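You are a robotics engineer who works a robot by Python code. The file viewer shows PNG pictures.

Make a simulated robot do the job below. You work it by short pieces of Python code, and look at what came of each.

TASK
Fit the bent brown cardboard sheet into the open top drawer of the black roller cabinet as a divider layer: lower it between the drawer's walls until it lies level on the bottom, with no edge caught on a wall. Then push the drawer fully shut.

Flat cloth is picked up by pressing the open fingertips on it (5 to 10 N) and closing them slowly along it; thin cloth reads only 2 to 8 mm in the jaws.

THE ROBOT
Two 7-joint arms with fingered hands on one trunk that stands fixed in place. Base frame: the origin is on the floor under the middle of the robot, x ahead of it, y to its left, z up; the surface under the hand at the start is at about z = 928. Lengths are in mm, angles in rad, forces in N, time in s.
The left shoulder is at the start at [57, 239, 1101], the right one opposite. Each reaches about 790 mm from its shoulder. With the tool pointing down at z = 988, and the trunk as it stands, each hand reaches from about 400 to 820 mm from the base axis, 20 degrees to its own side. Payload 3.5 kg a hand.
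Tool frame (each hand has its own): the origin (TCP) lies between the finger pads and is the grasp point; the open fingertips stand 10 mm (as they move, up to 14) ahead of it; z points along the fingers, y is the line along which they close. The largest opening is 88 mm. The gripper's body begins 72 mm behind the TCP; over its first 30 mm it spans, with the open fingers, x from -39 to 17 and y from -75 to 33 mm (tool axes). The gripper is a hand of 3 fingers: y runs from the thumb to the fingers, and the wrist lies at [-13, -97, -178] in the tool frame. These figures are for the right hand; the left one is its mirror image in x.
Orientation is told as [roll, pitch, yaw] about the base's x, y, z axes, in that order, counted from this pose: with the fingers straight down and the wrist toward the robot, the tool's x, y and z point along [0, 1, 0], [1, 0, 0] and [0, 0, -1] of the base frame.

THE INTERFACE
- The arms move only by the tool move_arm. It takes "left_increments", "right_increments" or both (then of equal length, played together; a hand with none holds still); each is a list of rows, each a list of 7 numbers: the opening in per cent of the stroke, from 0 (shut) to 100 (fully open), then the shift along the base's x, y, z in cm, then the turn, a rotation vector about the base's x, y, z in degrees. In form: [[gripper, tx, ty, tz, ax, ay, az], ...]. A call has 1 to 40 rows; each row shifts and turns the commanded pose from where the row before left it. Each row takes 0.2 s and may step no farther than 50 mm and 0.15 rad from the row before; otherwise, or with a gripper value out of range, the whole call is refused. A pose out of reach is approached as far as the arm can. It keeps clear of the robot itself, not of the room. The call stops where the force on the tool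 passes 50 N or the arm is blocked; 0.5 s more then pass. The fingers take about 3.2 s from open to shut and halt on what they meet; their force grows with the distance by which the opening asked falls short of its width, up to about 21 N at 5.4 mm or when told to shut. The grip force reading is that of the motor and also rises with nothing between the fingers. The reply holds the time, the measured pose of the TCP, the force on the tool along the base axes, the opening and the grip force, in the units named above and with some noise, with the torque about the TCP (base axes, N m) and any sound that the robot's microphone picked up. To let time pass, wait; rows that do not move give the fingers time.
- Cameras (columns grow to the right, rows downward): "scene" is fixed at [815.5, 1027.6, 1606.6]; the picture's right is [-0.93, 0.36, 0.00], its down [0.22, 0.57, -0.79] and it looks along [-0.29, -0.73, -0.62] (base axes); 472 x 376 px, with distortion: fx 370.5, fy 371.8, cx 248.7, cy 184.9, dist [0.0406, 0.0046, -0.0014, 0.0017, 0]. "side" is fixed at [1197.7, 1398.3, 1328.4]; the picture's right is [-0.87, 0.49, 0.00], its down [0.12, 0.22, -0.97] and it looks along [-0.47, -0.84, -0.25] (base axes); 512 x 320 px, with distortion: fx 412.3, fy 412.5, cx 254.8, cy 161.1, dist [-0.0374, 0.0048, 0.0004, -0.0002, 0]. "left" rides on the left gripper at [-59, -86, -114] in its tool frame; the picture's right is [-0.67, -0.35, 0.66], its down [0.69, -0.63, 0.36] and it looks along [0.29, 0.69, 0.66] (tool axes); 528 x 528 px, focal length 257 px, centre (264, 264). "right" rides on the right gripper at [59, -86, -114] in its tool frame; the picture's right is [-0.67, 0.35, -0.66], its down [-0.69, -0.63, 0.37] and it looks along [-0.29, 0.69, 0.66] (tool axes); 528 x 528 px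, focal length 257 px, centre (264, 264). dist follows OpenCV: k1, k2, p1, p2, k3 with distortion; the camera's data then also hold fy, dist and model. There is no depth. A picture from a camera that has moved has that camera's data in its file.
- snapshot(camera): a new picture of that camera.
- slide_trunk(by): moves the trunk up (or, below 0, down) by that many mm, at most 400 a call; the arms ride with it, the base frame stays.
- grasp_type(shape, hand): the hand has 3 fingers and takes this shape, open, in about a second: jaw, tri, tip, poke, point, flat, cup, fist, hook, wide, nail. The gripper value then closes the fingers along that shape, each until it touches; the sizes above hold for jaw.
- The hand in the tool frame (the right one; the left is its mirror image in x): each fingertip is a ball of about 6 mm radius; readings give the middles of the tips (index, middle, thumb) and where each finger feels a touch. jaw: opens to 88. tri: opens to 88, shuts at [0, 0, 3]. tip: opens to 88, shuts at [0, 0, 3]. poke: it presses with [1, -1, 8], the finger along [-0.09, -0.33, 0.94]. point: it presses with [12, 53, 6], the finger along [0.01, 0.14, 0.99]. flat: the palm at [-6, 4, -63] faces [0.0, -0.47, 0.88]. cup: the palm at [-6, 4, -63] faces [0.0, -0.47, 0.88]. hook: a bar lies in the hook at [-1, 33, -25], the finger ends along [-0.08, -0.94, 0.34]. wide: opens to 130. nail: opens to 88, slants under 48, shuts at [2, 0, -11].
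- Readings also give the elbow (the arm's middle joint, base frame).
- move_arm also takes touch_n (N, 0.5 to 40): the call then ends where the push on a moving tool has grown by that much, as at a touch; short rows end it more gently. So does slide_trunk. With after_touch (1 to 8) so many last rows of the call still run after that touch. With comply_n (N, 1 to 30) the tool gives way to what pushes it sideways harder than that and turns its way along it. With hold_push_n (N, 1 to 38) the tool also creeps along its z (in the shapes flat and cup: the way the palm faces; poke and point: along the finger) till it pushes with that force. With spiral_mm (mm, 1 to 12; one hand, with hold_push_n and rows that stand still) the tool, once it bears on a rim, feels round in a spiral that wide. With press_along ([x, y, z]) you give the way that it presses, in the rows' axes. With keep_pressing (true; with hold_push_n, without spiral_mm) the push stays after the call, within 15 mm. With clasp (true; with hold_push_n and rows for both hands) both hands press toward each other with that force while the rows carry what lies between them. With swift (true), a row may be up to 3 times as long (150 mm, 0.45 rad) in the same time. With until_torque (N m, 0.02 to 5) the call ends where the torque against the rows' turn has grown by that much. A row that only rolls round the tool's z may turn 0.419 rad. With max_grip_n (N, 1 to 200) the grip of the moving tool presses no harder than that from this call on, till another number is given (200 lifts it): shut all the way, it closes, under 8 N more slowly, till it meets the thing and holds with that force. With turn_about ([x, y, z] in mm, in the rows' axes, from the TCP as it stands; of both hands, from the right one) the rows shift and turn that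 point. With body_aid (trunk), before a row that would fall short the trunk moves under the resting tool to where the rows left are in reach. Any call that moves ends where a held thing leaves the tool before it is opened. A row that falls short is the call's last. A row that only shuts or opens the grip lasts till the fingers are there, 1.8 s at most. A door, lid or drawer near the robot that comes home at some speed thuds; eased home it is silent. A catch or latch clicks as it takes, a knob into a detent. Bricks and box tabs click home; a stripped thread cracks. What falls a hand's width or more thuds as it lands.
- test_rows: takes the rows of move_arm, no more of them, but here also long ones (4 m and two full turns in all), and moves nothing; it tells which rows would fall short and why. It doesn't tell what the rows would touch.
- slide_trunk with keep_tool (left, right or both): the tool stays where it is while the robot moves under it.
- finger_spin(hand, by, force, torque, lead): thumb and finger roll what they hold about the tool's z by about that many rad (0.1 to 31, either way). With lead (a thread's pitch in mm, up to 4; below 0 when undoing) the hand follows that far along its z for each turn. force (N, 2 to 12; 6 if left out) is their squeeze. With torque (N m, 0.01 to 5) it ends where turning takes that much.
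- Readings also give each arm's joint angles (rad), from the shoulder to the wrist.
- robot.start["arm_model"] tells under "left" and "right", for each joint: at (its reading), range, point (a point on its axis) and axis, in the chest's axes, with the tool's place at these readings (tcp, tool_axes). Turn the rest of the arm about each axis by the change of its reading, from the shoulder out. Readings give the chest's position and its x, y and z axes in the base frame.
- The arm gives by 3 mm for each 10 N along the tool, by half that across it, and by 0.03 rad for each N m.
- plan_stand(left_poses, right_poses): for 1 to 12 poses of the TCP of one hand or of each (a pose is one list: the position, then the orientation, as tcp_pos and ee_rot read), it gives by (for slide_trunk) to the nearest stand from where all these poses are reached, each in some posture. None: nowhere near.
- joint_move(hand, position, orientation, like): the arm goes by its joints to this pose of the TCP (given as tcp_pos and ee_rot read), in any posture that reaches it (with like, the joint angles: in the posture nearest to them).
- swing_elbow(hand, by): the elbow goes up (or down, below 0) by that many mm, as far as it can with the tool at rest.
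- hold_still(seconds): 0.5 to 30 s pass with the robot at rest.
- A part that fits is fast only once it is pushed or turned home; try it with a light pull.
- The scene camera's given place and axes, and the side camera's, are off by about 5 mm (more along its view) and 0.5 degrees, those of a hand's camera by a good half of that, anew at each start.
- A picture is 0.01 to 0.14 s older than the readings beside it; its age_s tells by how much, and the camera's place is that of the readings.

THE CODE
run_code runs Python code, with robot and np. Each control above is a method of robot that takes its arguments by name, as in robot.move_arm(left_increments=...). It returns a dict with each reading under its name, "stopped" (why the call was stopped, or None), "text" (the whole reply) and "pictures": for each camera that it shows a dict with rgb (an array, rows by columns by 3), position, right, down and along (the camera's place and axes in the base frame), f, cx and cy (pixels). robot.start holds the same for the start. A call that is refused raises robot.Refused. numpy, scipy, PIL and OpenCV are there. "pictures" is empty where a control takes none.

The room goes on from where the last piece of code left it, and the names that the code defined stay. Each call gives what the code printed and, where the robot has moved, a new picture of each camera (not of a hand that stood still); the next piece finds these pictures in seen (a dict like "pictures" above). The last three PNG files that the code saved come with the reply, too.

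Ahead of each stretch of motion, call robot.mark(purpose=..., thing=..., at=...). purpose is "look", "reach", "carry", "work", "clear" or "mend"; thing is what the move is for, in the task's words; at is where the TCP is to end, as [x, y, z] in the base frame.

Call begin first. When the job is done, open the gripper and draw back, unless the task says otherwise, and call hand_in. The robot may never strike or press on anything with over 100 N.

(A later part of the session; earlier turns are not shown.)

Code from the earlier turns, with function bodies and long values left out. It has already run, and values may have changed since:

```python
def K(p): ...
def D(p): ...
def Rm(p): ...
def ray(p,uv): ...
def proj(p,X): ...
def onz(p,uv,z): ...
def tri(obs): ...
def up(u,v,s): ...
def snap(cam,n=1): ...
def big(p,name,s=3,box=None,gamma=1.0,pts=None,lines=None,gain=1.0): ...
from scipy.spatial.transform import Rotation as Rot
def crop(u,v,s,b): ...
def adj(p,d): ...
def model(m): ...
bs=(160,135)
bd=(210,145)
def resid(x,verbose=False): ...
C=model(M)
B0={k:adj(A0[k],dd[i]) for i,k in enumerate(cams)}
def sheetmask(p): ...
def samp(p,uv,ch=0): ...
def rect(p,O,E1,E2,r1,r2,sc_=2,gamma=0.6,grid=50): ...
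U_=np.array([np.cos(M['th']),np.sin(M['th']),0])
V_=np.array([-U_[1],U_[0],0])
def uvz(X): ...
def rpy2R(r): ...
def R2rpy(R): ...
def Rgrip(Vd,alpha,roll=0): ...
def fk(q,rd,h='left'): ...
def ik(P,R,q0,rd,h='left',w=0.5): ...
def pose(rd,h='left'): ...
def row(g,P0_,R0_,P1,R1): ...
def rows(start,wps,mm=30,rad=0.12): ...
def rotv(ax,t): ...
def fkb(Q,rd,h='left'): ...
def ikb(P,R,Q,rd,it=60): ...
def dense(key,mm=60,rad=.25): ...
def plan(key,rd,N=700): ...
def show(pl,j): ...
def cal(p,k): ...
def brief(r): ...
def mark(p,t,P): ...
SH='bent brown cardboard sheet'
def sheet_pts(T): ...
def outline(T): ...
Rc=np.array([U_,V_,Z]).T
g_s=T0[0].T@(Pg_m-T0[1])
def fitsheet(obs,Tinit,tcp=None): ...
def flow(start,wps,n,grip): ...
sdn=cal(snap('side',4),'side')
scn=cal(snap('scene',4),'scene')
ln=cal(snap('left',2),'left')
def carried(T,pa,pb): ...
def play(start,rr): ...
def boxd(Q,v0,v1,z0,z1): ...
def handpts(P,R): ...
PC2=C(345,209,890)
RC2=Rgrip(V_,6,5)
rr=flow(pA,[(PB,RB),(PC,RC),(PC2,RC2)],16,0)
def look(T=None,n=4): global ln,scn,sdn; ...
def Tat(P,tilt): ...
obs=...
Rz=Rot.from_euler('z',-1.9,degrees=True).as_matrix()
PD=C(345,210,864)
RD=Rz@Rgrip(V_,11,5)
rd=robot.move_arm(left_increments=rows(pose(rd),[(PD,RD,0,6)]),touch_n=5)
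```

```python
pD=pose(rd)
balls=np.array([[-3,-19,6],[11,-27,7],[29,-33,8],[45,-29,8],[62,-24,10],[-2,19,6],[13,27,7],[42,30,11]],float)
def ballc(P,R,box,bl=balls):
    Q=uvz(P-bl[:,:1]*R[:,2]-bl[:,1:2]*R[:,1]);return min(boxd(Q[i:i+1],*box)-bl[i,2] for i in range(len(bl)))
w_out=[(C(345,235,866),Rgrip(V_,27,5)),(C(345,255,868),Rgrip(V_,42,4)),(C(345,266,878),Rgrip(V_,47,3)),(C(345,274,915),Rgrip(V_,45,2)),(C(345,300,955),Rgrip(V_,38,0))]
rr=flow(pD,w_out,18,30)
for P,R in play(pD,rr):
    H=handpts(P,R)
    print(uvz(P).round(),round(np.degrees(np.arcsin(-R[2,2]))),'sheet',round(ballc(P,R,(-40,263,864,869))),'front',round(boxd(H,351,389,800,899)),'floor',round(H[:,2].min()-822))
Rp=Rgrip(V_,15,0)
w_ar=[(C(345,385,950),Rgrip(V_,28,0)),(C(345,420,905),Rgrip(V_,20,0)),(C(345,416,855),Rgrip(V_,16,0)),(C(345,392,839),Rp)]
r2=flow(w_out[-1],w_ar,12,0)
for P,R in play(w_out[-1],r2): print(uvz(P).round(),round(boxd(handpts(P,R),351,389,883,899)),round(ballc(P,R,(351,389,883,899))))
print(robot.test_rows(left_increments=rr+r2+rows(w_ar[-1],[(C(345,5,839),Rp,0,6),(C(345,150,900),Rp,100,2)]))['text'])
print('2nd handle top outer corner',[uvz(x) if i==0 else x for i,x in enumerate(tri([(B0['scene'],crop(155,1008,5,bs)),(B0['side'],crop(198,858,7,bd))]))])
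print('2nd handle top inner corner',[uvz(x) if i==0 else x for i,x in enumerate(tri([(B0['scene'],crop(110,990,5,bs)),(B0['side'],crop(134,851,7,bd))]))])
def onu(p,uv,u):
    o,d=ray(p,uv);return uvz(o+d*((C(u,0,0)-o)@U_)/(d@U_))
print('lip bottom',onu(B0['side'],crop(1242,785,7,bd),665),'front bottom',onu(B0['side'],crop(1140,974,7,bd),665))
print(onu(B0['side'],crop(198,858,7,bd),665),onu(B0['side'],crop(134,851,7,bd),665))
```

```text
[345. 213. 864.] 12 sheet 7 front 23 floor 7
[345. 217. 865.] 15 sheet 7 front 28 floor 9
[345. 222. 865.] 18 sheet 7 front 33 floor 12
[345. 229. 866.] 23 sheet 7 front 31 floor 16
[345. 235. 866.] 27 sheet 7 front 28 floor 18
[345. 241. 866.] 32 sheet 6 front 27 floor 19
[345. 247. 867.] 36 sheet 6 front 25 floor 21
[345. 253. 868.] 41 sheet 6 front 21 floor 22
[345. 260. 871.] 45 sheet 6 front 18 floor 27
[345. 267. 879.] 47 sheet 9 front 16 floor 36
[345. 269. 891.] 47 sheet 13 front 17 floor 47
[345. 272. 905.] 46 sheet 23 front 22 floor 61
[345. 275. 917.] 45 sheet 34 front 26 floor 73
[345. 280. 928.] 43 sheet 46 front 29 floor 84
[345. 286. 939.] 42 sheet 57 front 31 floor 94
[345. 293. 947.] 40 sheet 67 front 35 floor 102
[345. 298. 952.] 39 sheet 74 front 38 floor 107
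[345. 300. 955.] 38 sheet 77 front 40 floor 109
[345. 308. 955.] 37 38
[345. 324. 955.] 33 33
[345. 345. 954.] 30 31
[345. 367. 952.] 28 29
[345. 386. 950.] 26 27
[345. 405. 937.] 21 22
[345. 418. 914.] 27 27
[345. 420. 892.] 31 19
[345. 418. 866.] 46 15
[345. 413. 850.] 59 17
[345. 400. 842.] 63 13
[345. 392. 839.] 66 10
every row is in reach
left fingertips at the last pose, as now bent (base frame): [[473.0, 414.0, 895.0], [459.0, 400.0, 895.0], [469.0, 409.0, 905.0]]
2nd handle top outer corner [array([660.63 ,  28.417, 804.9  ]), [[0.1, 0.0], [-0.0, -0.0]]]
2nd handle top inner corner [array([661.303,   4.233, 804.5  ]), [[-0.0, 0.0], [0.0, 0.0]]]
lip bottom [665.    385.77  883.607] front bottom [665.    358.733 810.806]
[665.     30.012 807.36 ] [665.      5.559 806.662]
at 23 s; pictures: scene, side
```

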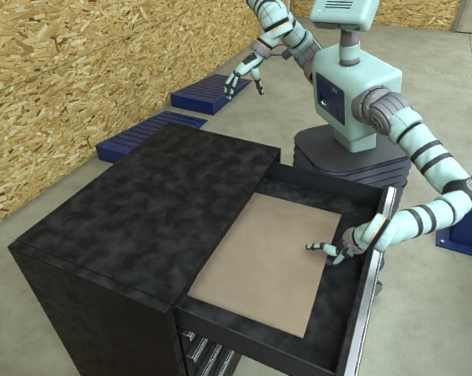

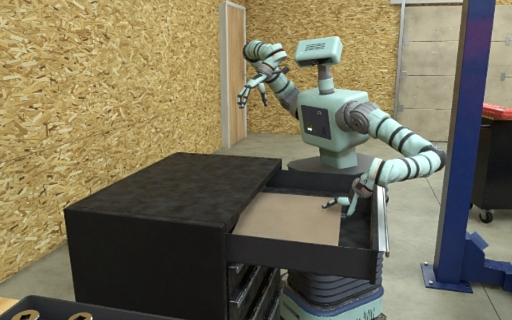

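```python
mark('clear',SH,w_out[-1][0])
rd=robot.move_arm(left_increments=[[28,0,0,0,0,0,0]]);brief(rd)
if rd['stopped'] is None and rd['left_width']>20:
    rd=robot.move_arm(left_increments=flow(pose(rd),w_out,17,28));brief(rd)
look(Tat(pD[0],0))
```

```text
stopped None t 25.2
left_tcp_pos: [421.8, 453.7, 864.3]
left_ee_rot: [0.472, 1.354, 2.785]
left_ft_force: [0.0, -0.1, 1.1]
left_mean force: [0.2, -0.23, 0.36]
left_torque: [-0.03, -0.02, 0.0]
left_width: 26.4
left_gripper_force: 0.0
left_shape: jaw
left_fingertips: [[-5.1, 17.4, 2.9], [10.6, 17.6, 3.4], [-0.8, -19.0, 2.3]]
left_joint angles: [-0.22, 1.169, 0.424, 1.751, -1.7, 1.454, -1.353]
left_elbow: [32.6, 524.9, 992.4]
left joints allow a turn about the tool's z of: [1.571, -5.411]
uvz [345.019 211.642 864.3  ]
stopped None t 28.9
left_tcp_pos: [358.6, 515.9, 954.4]
left_ee_rot: [-0.021, 0.907, 2.346]
left_ft_force: [-0.5, 0.1, 0.0]
left_torque: [0.01, -0.02, 0.0]
left_width: 26.9
left_gripper_force: 0.0
left_shape: jaw
left_fingertips: [[-5.1, 17.4, 2.9], [10.6, 17.6, 3.4], [-0.8, -19.0, 2.3]]
left_joint angles: [-0.599, 1.414, 0.93, 1.861, -1.981, 1.868, -1.34]
left_elbow: [9.6, 537.0, 1092.7]
left joints allow a turn about the tool's z of: [1.745, -4.189]
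uvz [344.435 300.314 954.4  ]
at 29 s; pictures: scene, left, side, a.png, b.png, c.png
```

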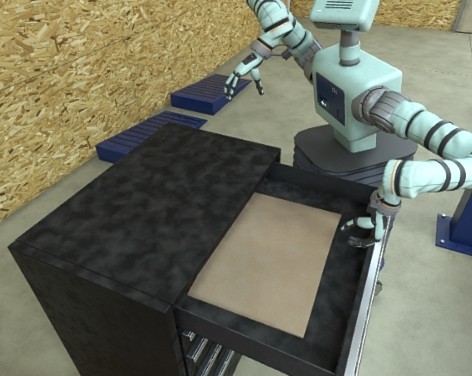

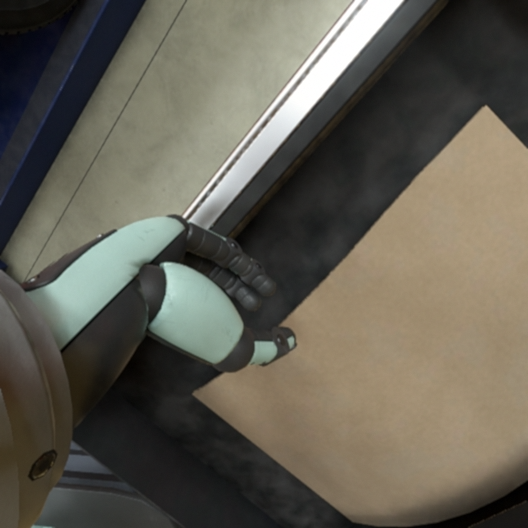

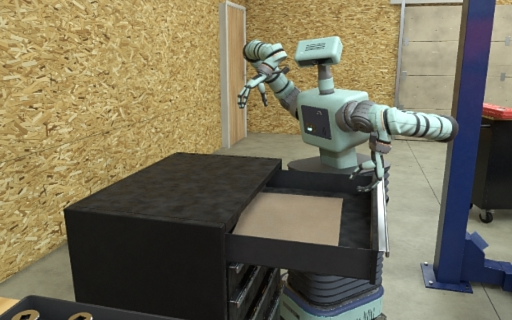

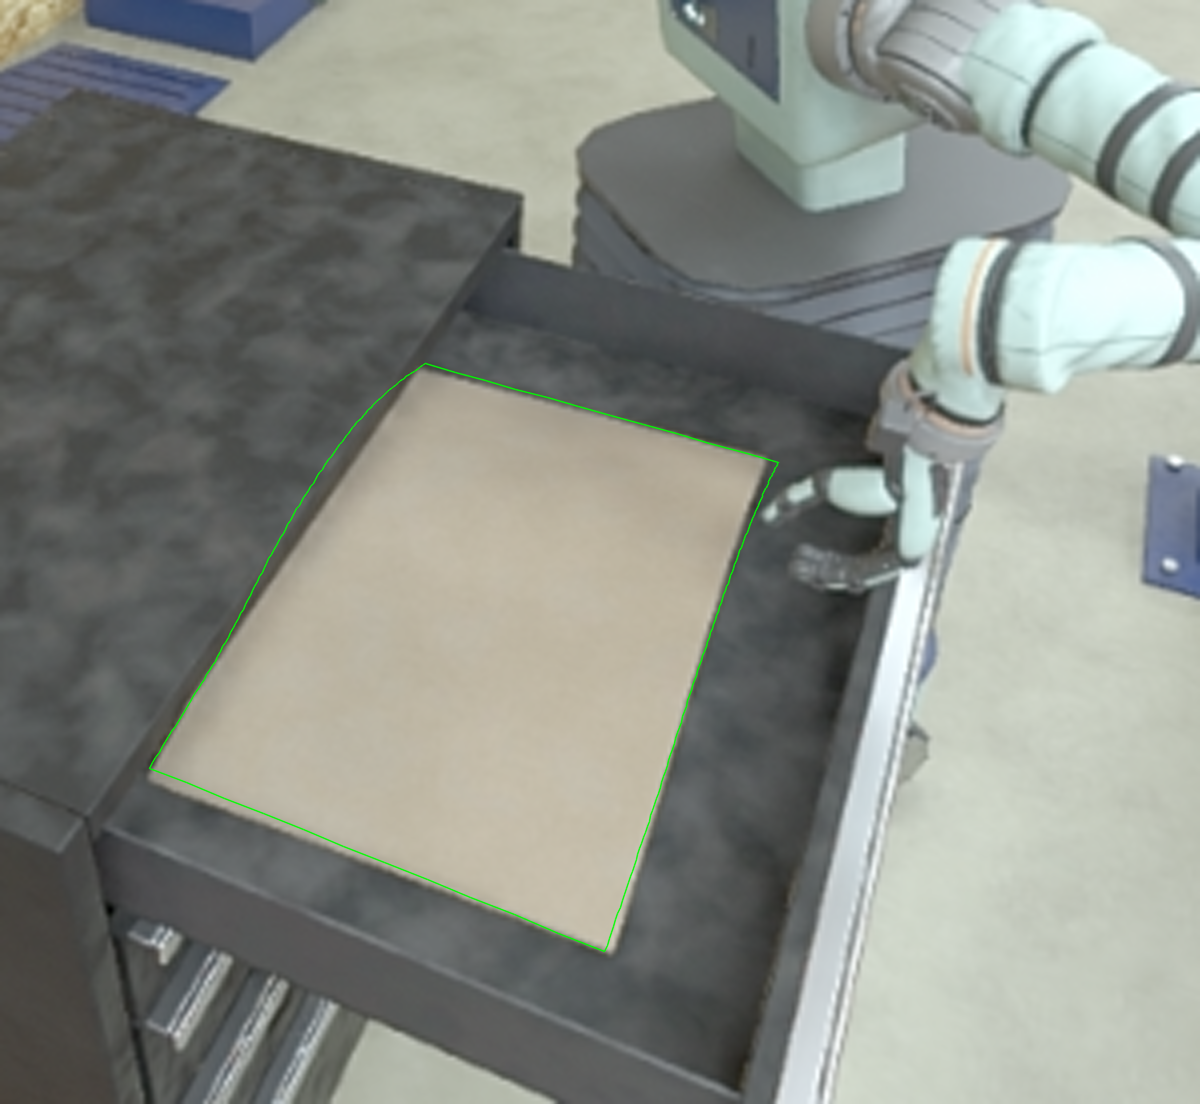

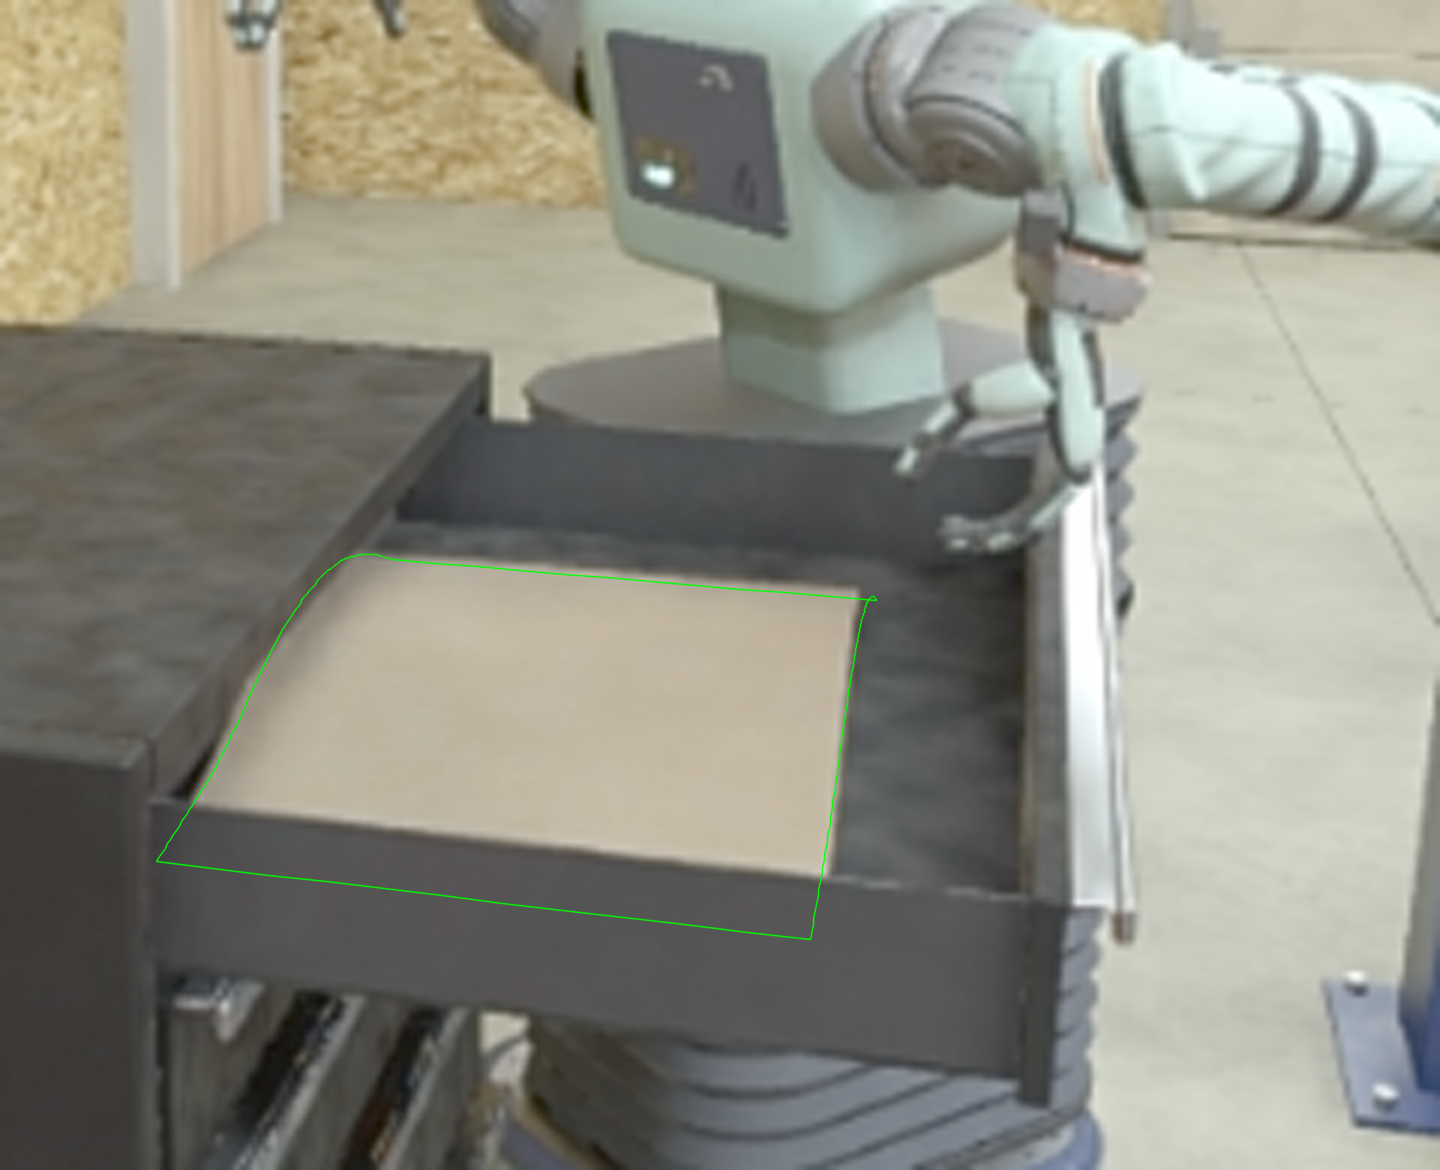

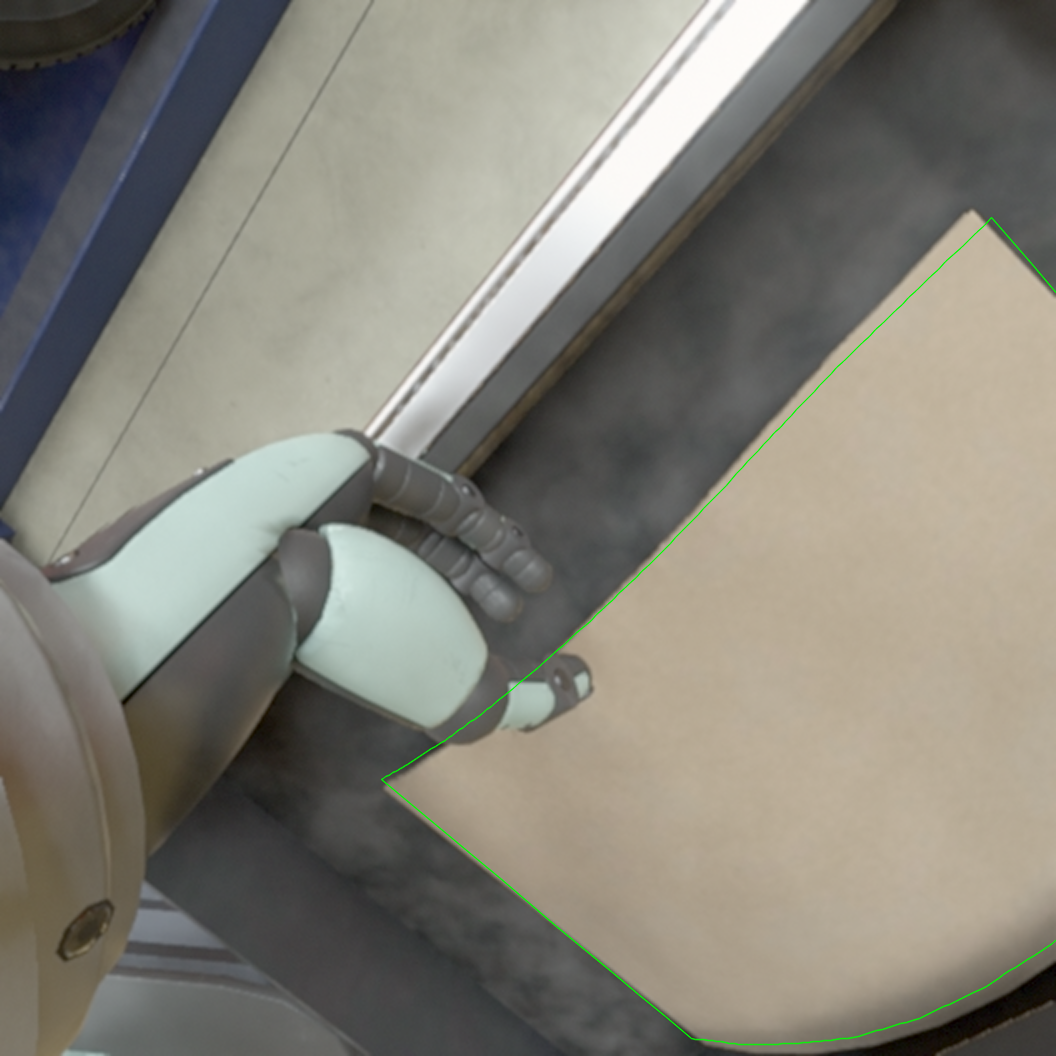

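```python
obs=[('ff',scn,crop(614,954,4,(150,100))),('fb',scn,crop(146,777,4,(150,100))),('nf',scn,crop(769,461,4,(150,100))),('ff',ln,up(972,209,2)),('nf',ln,up(383,787,2)),('nb',ln,up(700,1046,2))]
T4=fitsheet(obs,Tat(pD[0],0))
ang=np.degrees(Rot.from_matrix(Rc.T@T4[0]).as_euler('xyz'))
print('lift arm on floor',onz(ln,(70,100),100),onz(ln,(30,30),100))
DR='top drawer'
if np.abs(ang[:2]).max()<1.5:
    Rp=Rgrip(V_,10,0)
    w_ar=[(C(345,385,950),Rgrip(V_,27,0)),(C(345,420,905),Rgrip(V_,17,0)),(C(345,416,857),Rgrip(V_,11,0)),(C(345,394,842),Rp)]
    mark('reach',DR,w_ar[-1][0])
    rd=robot.move_arm(left_increments=flow(pose(rd),w_ar,13,0));brief(rd)
    look()
```

```text
res [ 0.7  0.4  1.9  0.1  1.2 -0.9  0.6  0.9 -0.1 -0.7  1.1 -0.1]
angles about u,v,z [-0.628  0.472  1.421]
nf [124.4 258.5 822.2]
ff [567.3 269.5 818.5]
nb [131.9 -40.4 825.5]
fb [574.7 -29.4 821.8]
lift arm on floor [-461.554  944.702  100.   ] [-560.416 1170.512  100.   ]
stopped None t 31.9
left_tcp_pos: [294.1, 580.9, 841.4]
left_ee_rot: [0.04, 1.392, 2.389]
left_ft_force: [-0.2, 0.1, 0.9]
left_torque: [0.01, -0.01, -0.01]
left_width: 0.0
left_gripper_force: 3.3
left_shape: jaw
left_fingertips: [[-5.5, 0.8, 3.0], [8.5, 1.1, 3.1], [0.5, -4.5, 2.0]]
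left_joint angles: [-0.476, 0.993, 0.759, 1.466, -1.772, 1.754, -1.983]
left_elbow: [-45.0, 499.2, 984.3]
left joints allow a turn about the tool's z of: [1.222, -1.047]
uvz [344.915 391.884 841.4  ]
at 32 s; pictures: scene, left, side, a.png, b.png, c.png
```

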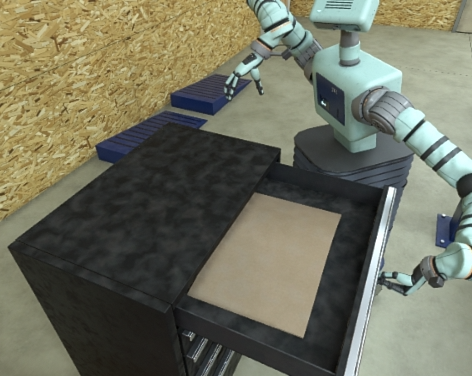

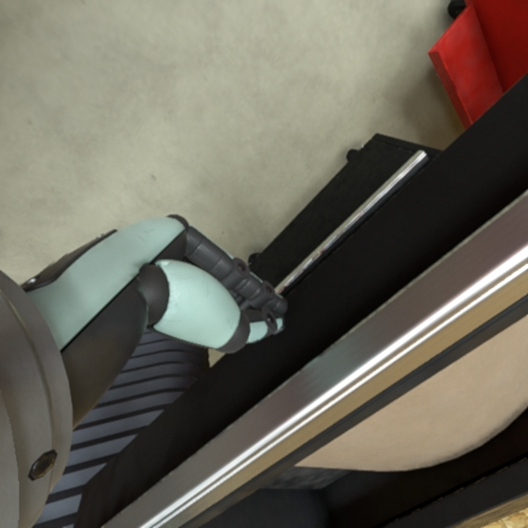

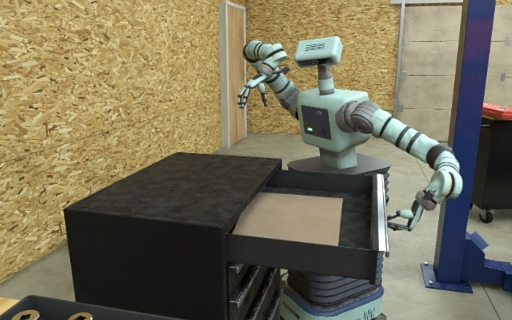

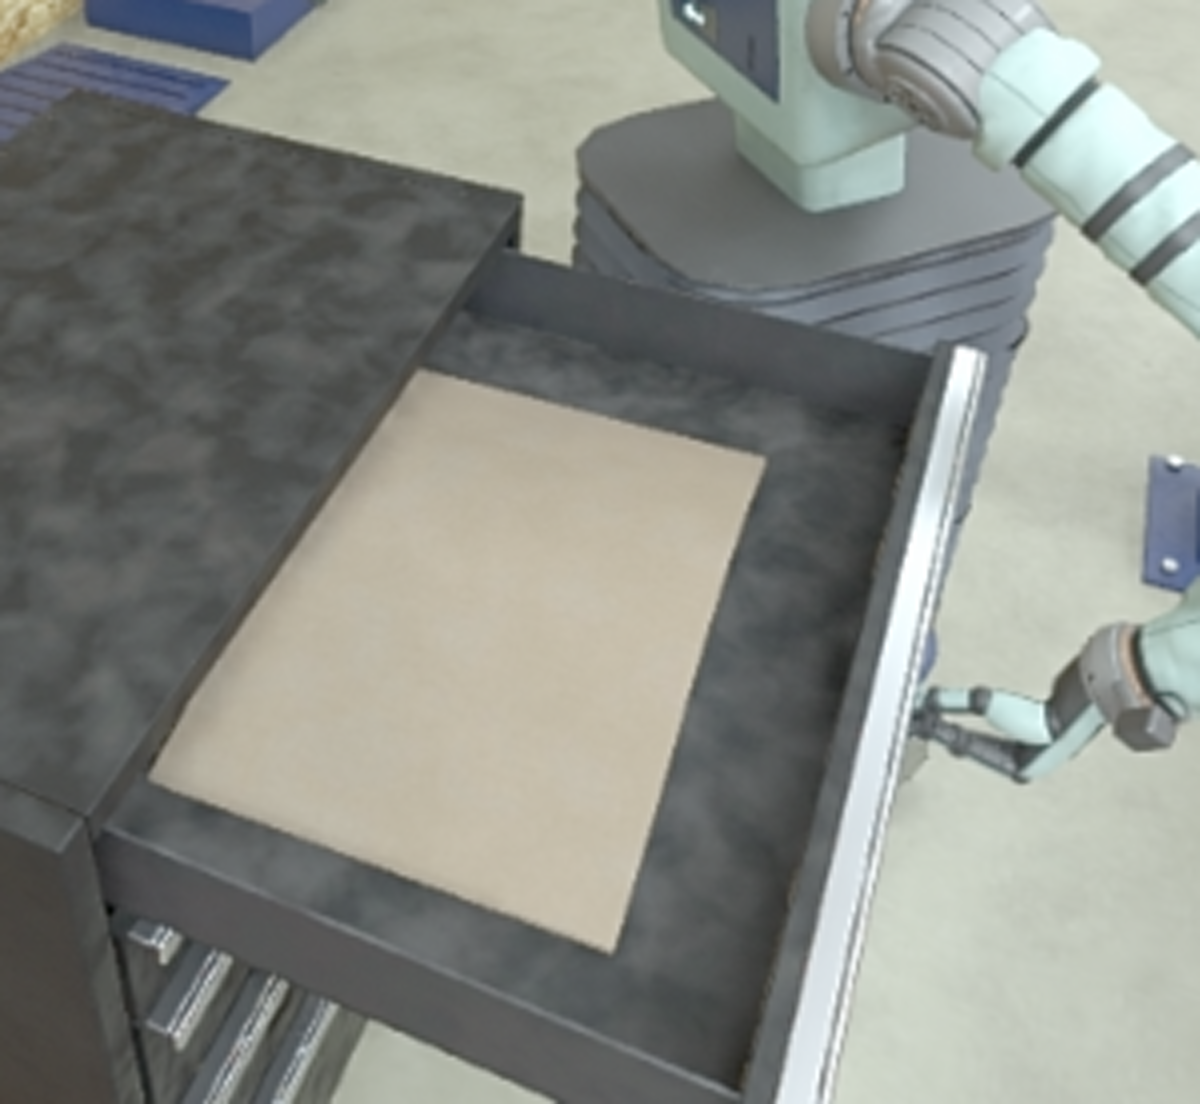

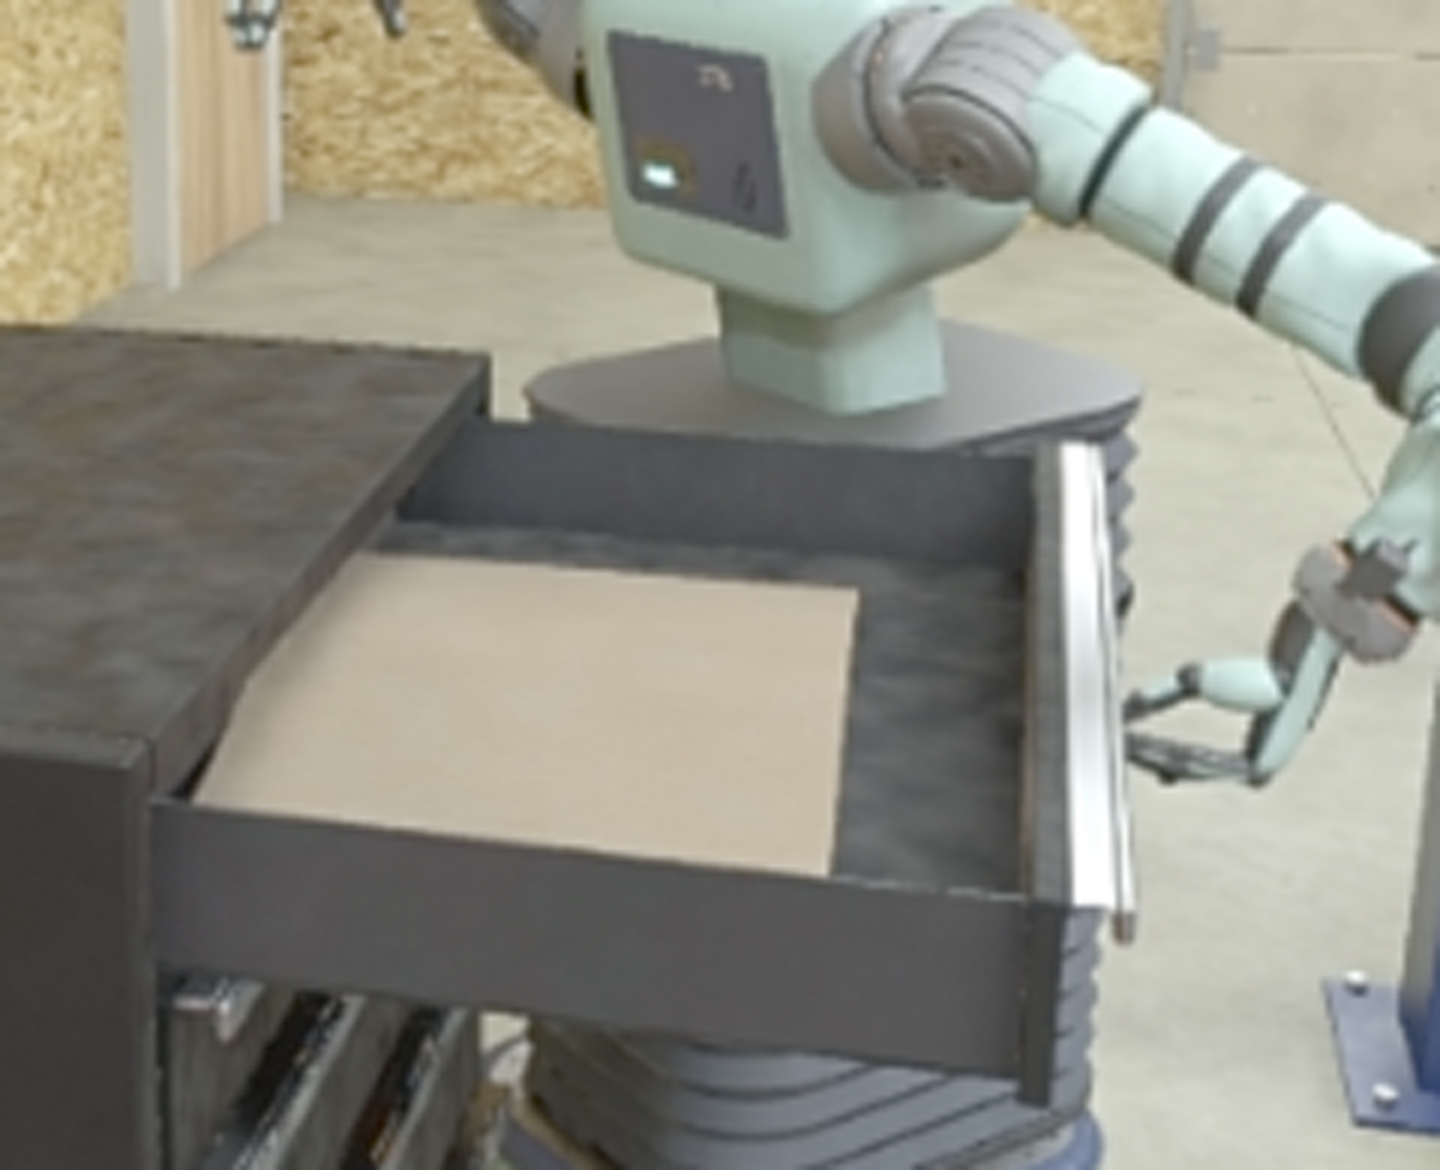

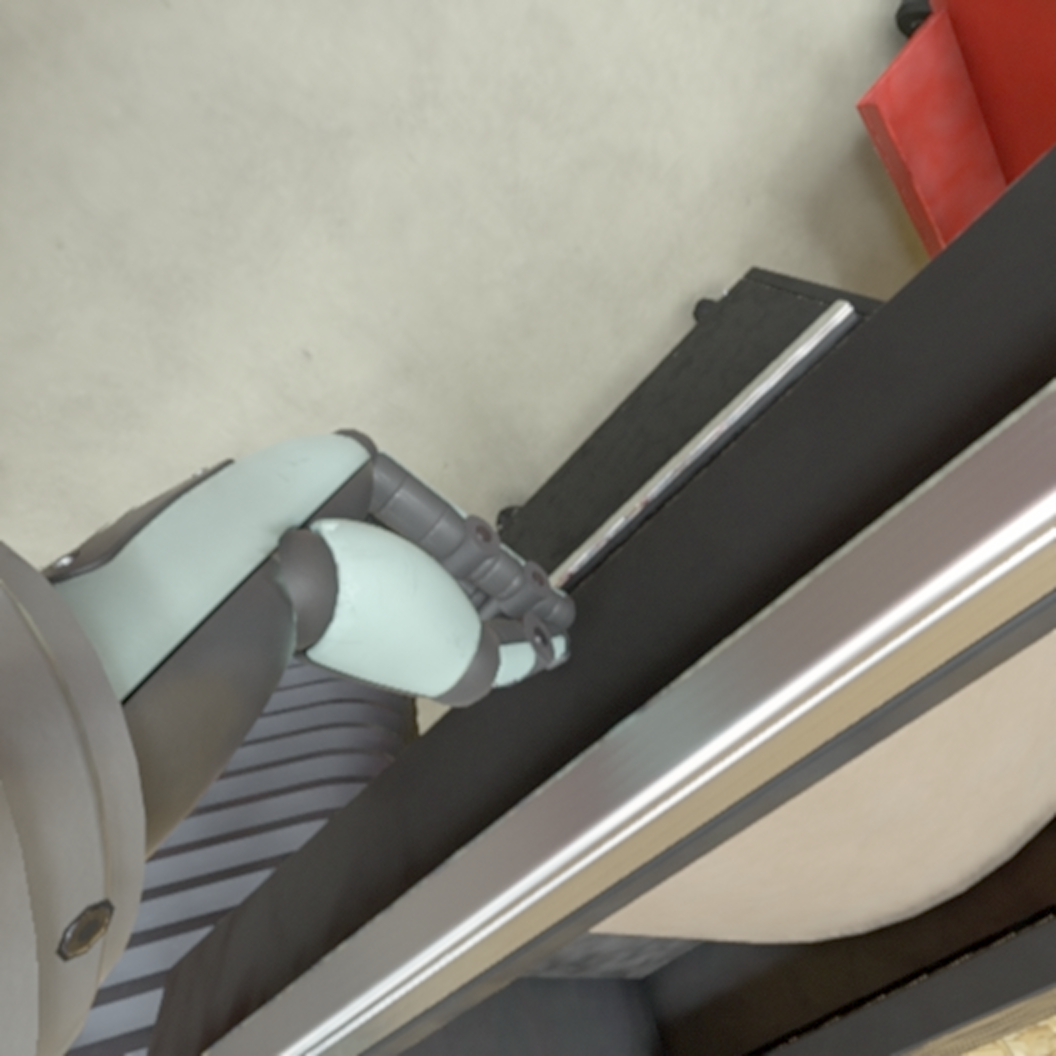

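```python
P,R=pose(rd);Pe=C(345,42,842)
st=np.array([5,6,6,6,6,8,11,14]+[17]*14+[15,13,10,7,5],float);st=st/st.sum()
rr=[[0]+list(map(float,(Pe-P)*s/10))+[0,0,0] for s in st]
print(robot.test_rows(left_increments=rr+[[0]+list(map(float,-4*V_))+[0,0,0]])['text'])
mark('work',DR,C(345,10,842))
rd=robot.move_arm(left_increments=rr);brief(rd);print('push',np.array(rd['left_ft_force'])@V_)
look()
```

```text
every row is in reach
left fingertips at the last pose, as now bent (base frame): [[576.0, 309.0, 840.0], [565.0, 299.0, 840.0], [571.0, 304.0, 846.0]]
stopped None t 37.8
left_tcp_pos: [541.0, 335.7, 842.4]
left_ee_rot: [0.027, 1.397, 2.377]
left_ft_force: [-2.5, 1.9, -0.1]
left_torque: [0.0, 0.02, -0.01]
left_width: 0.0
left_gripper_force: 2.8
left_shape: jaw
left_fingertips: [[-7.2, -1.6, 0.9], [8.5, 1.1, 3.1], [0.2, 3.9, -0.8]]
left_joint angles: [0.3, 0.855, 0.115, 1.78, -2.267, 1.497, -1.051]
left_elbow: [141.2, 463.9, 900.0]
left joints allow a turn about the tool's z of: [4.712, -4.538]
uvz [345.635  43.915 842.4  ]
push 3.1118553406398957
at 38 s; pictures: scene, left, side, a.png, b.png, c.png
```

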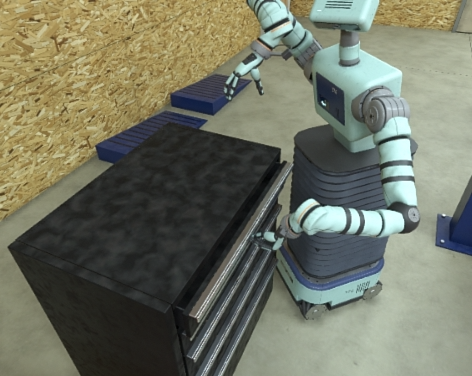

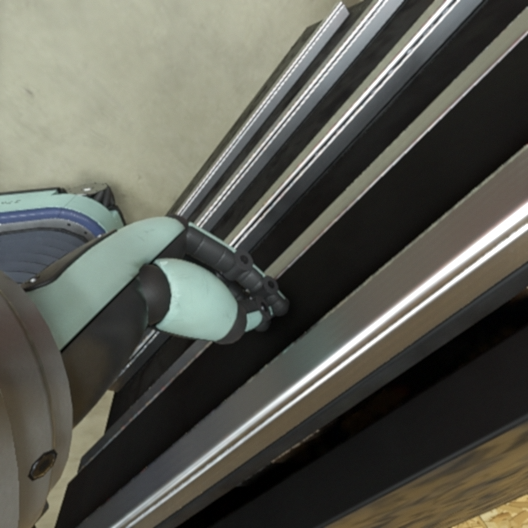

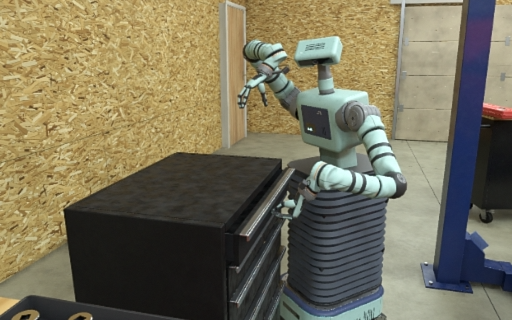

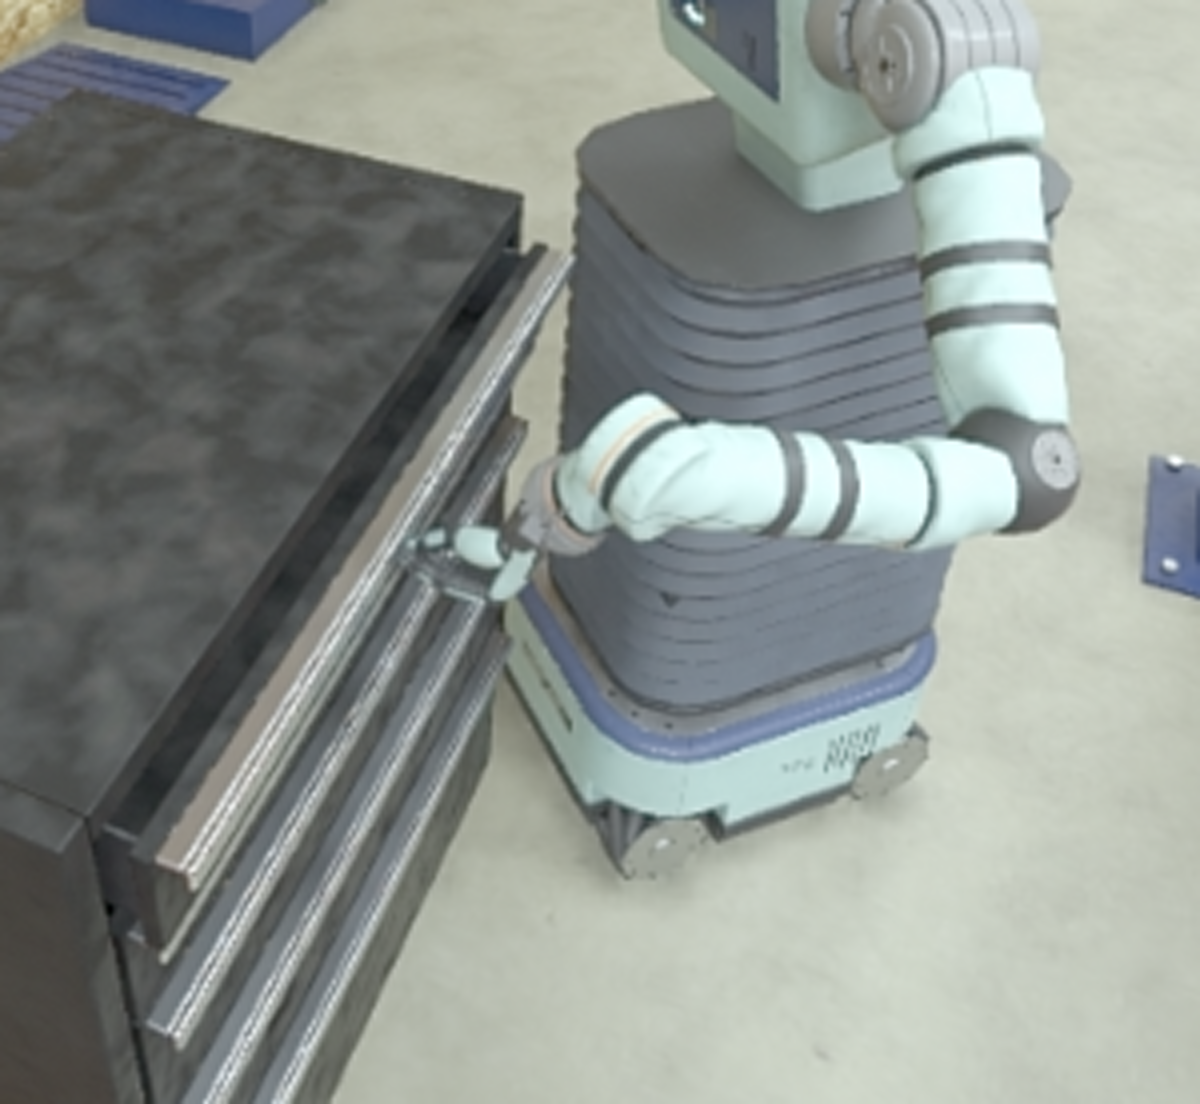

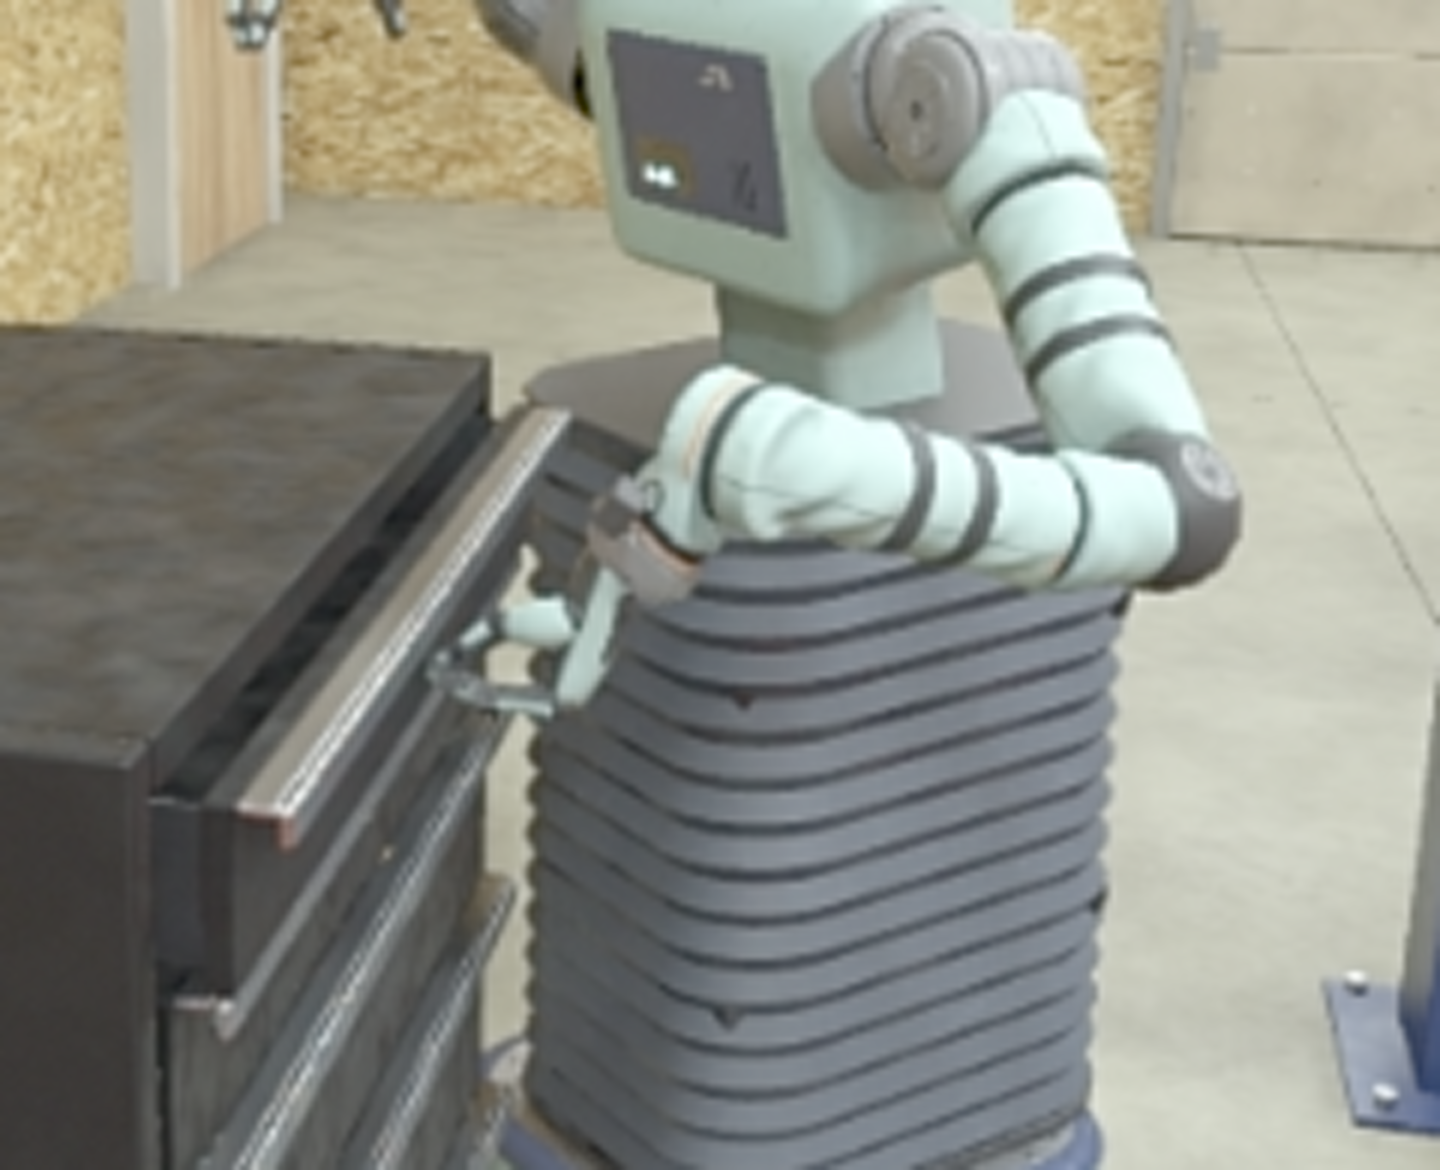

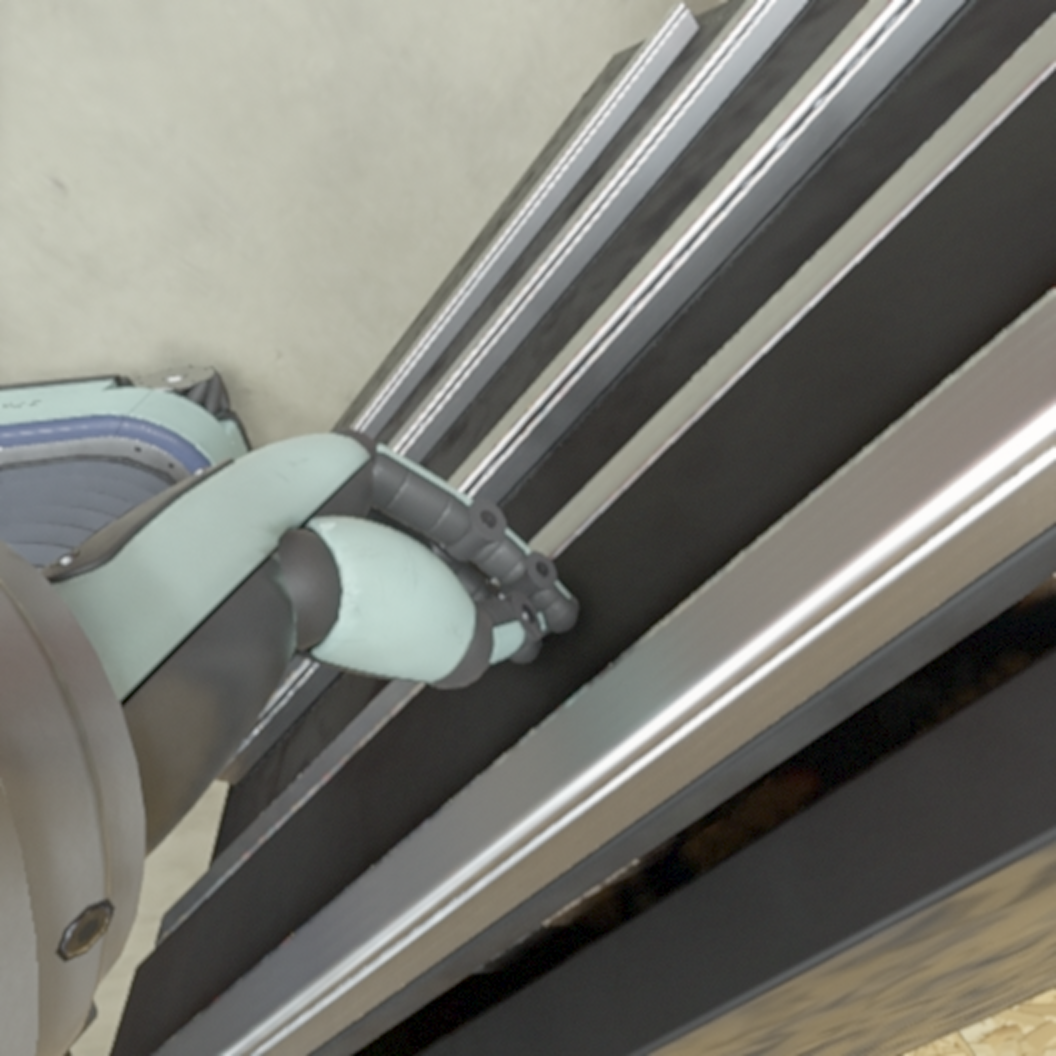

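```python
print('handle outer now',onu(sdn,crop(297,818,6,(200,100)),663),'2nd',onu(sdn,crop(234,1004,6,(200,100)),663))
mark('work',DR,C(345,8,842))
rd=robot.move_arm(left_increments=[[0]+list(map(float,-0.4*V_))+[0,0,0]]*7+[[0]+list(map(float,-0.25*V_))+[0,0,0]]*8,touch_n=13);brief(rd);print('push',np.array(rd['left_ft_force'])@V_)
look()
```

```text
handle outer now [663.     59.929 895.845] 2nd [663.     31.294 807.111]
stopped stopped in row 12 (left hand): the force on the tool changed by as much as was asked; the commanded pose now lies on the row's line, as far along as the tool got t 40.6
left_tcp_pos: [563.7, 315.3, 841.4]
left_ee_rot: [0.024, 1.395, 2.375]
left_ft_force: [-2.9, 5.9, -1.2]
left_torque: [-0.02, -0.02, 0.01]
left_width: 0.0
left_gripper_force: 3.2
left_shape: jaw
left_fingertips: [[-9.2, 0.3, 2.8], [10.1, 0.4, 2.0], [1.2, 1.8, -1.7]]
left_touch: [-, [7.0, -1.0, 4.7], -]
left_joint angles: [0.387, 0.822, 0.054, 1.74, -2.323, 1.497, -1.018]
left_elbow: [163.8, 452.8, 898.0]
left joints allow a turn about the tool's z of: [4.712, -4.538]
heard: click
stopped in row 12 (left hand): the force on the tool changed by as much as was asked; the commanded pose now lies on the row's line, as far along as the tool got
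uvz [347.219  13.437 841.4  ]
push 6.219591205550824
at 41 s; pictures: scene, left, side, a.png, b.png, c.png
```

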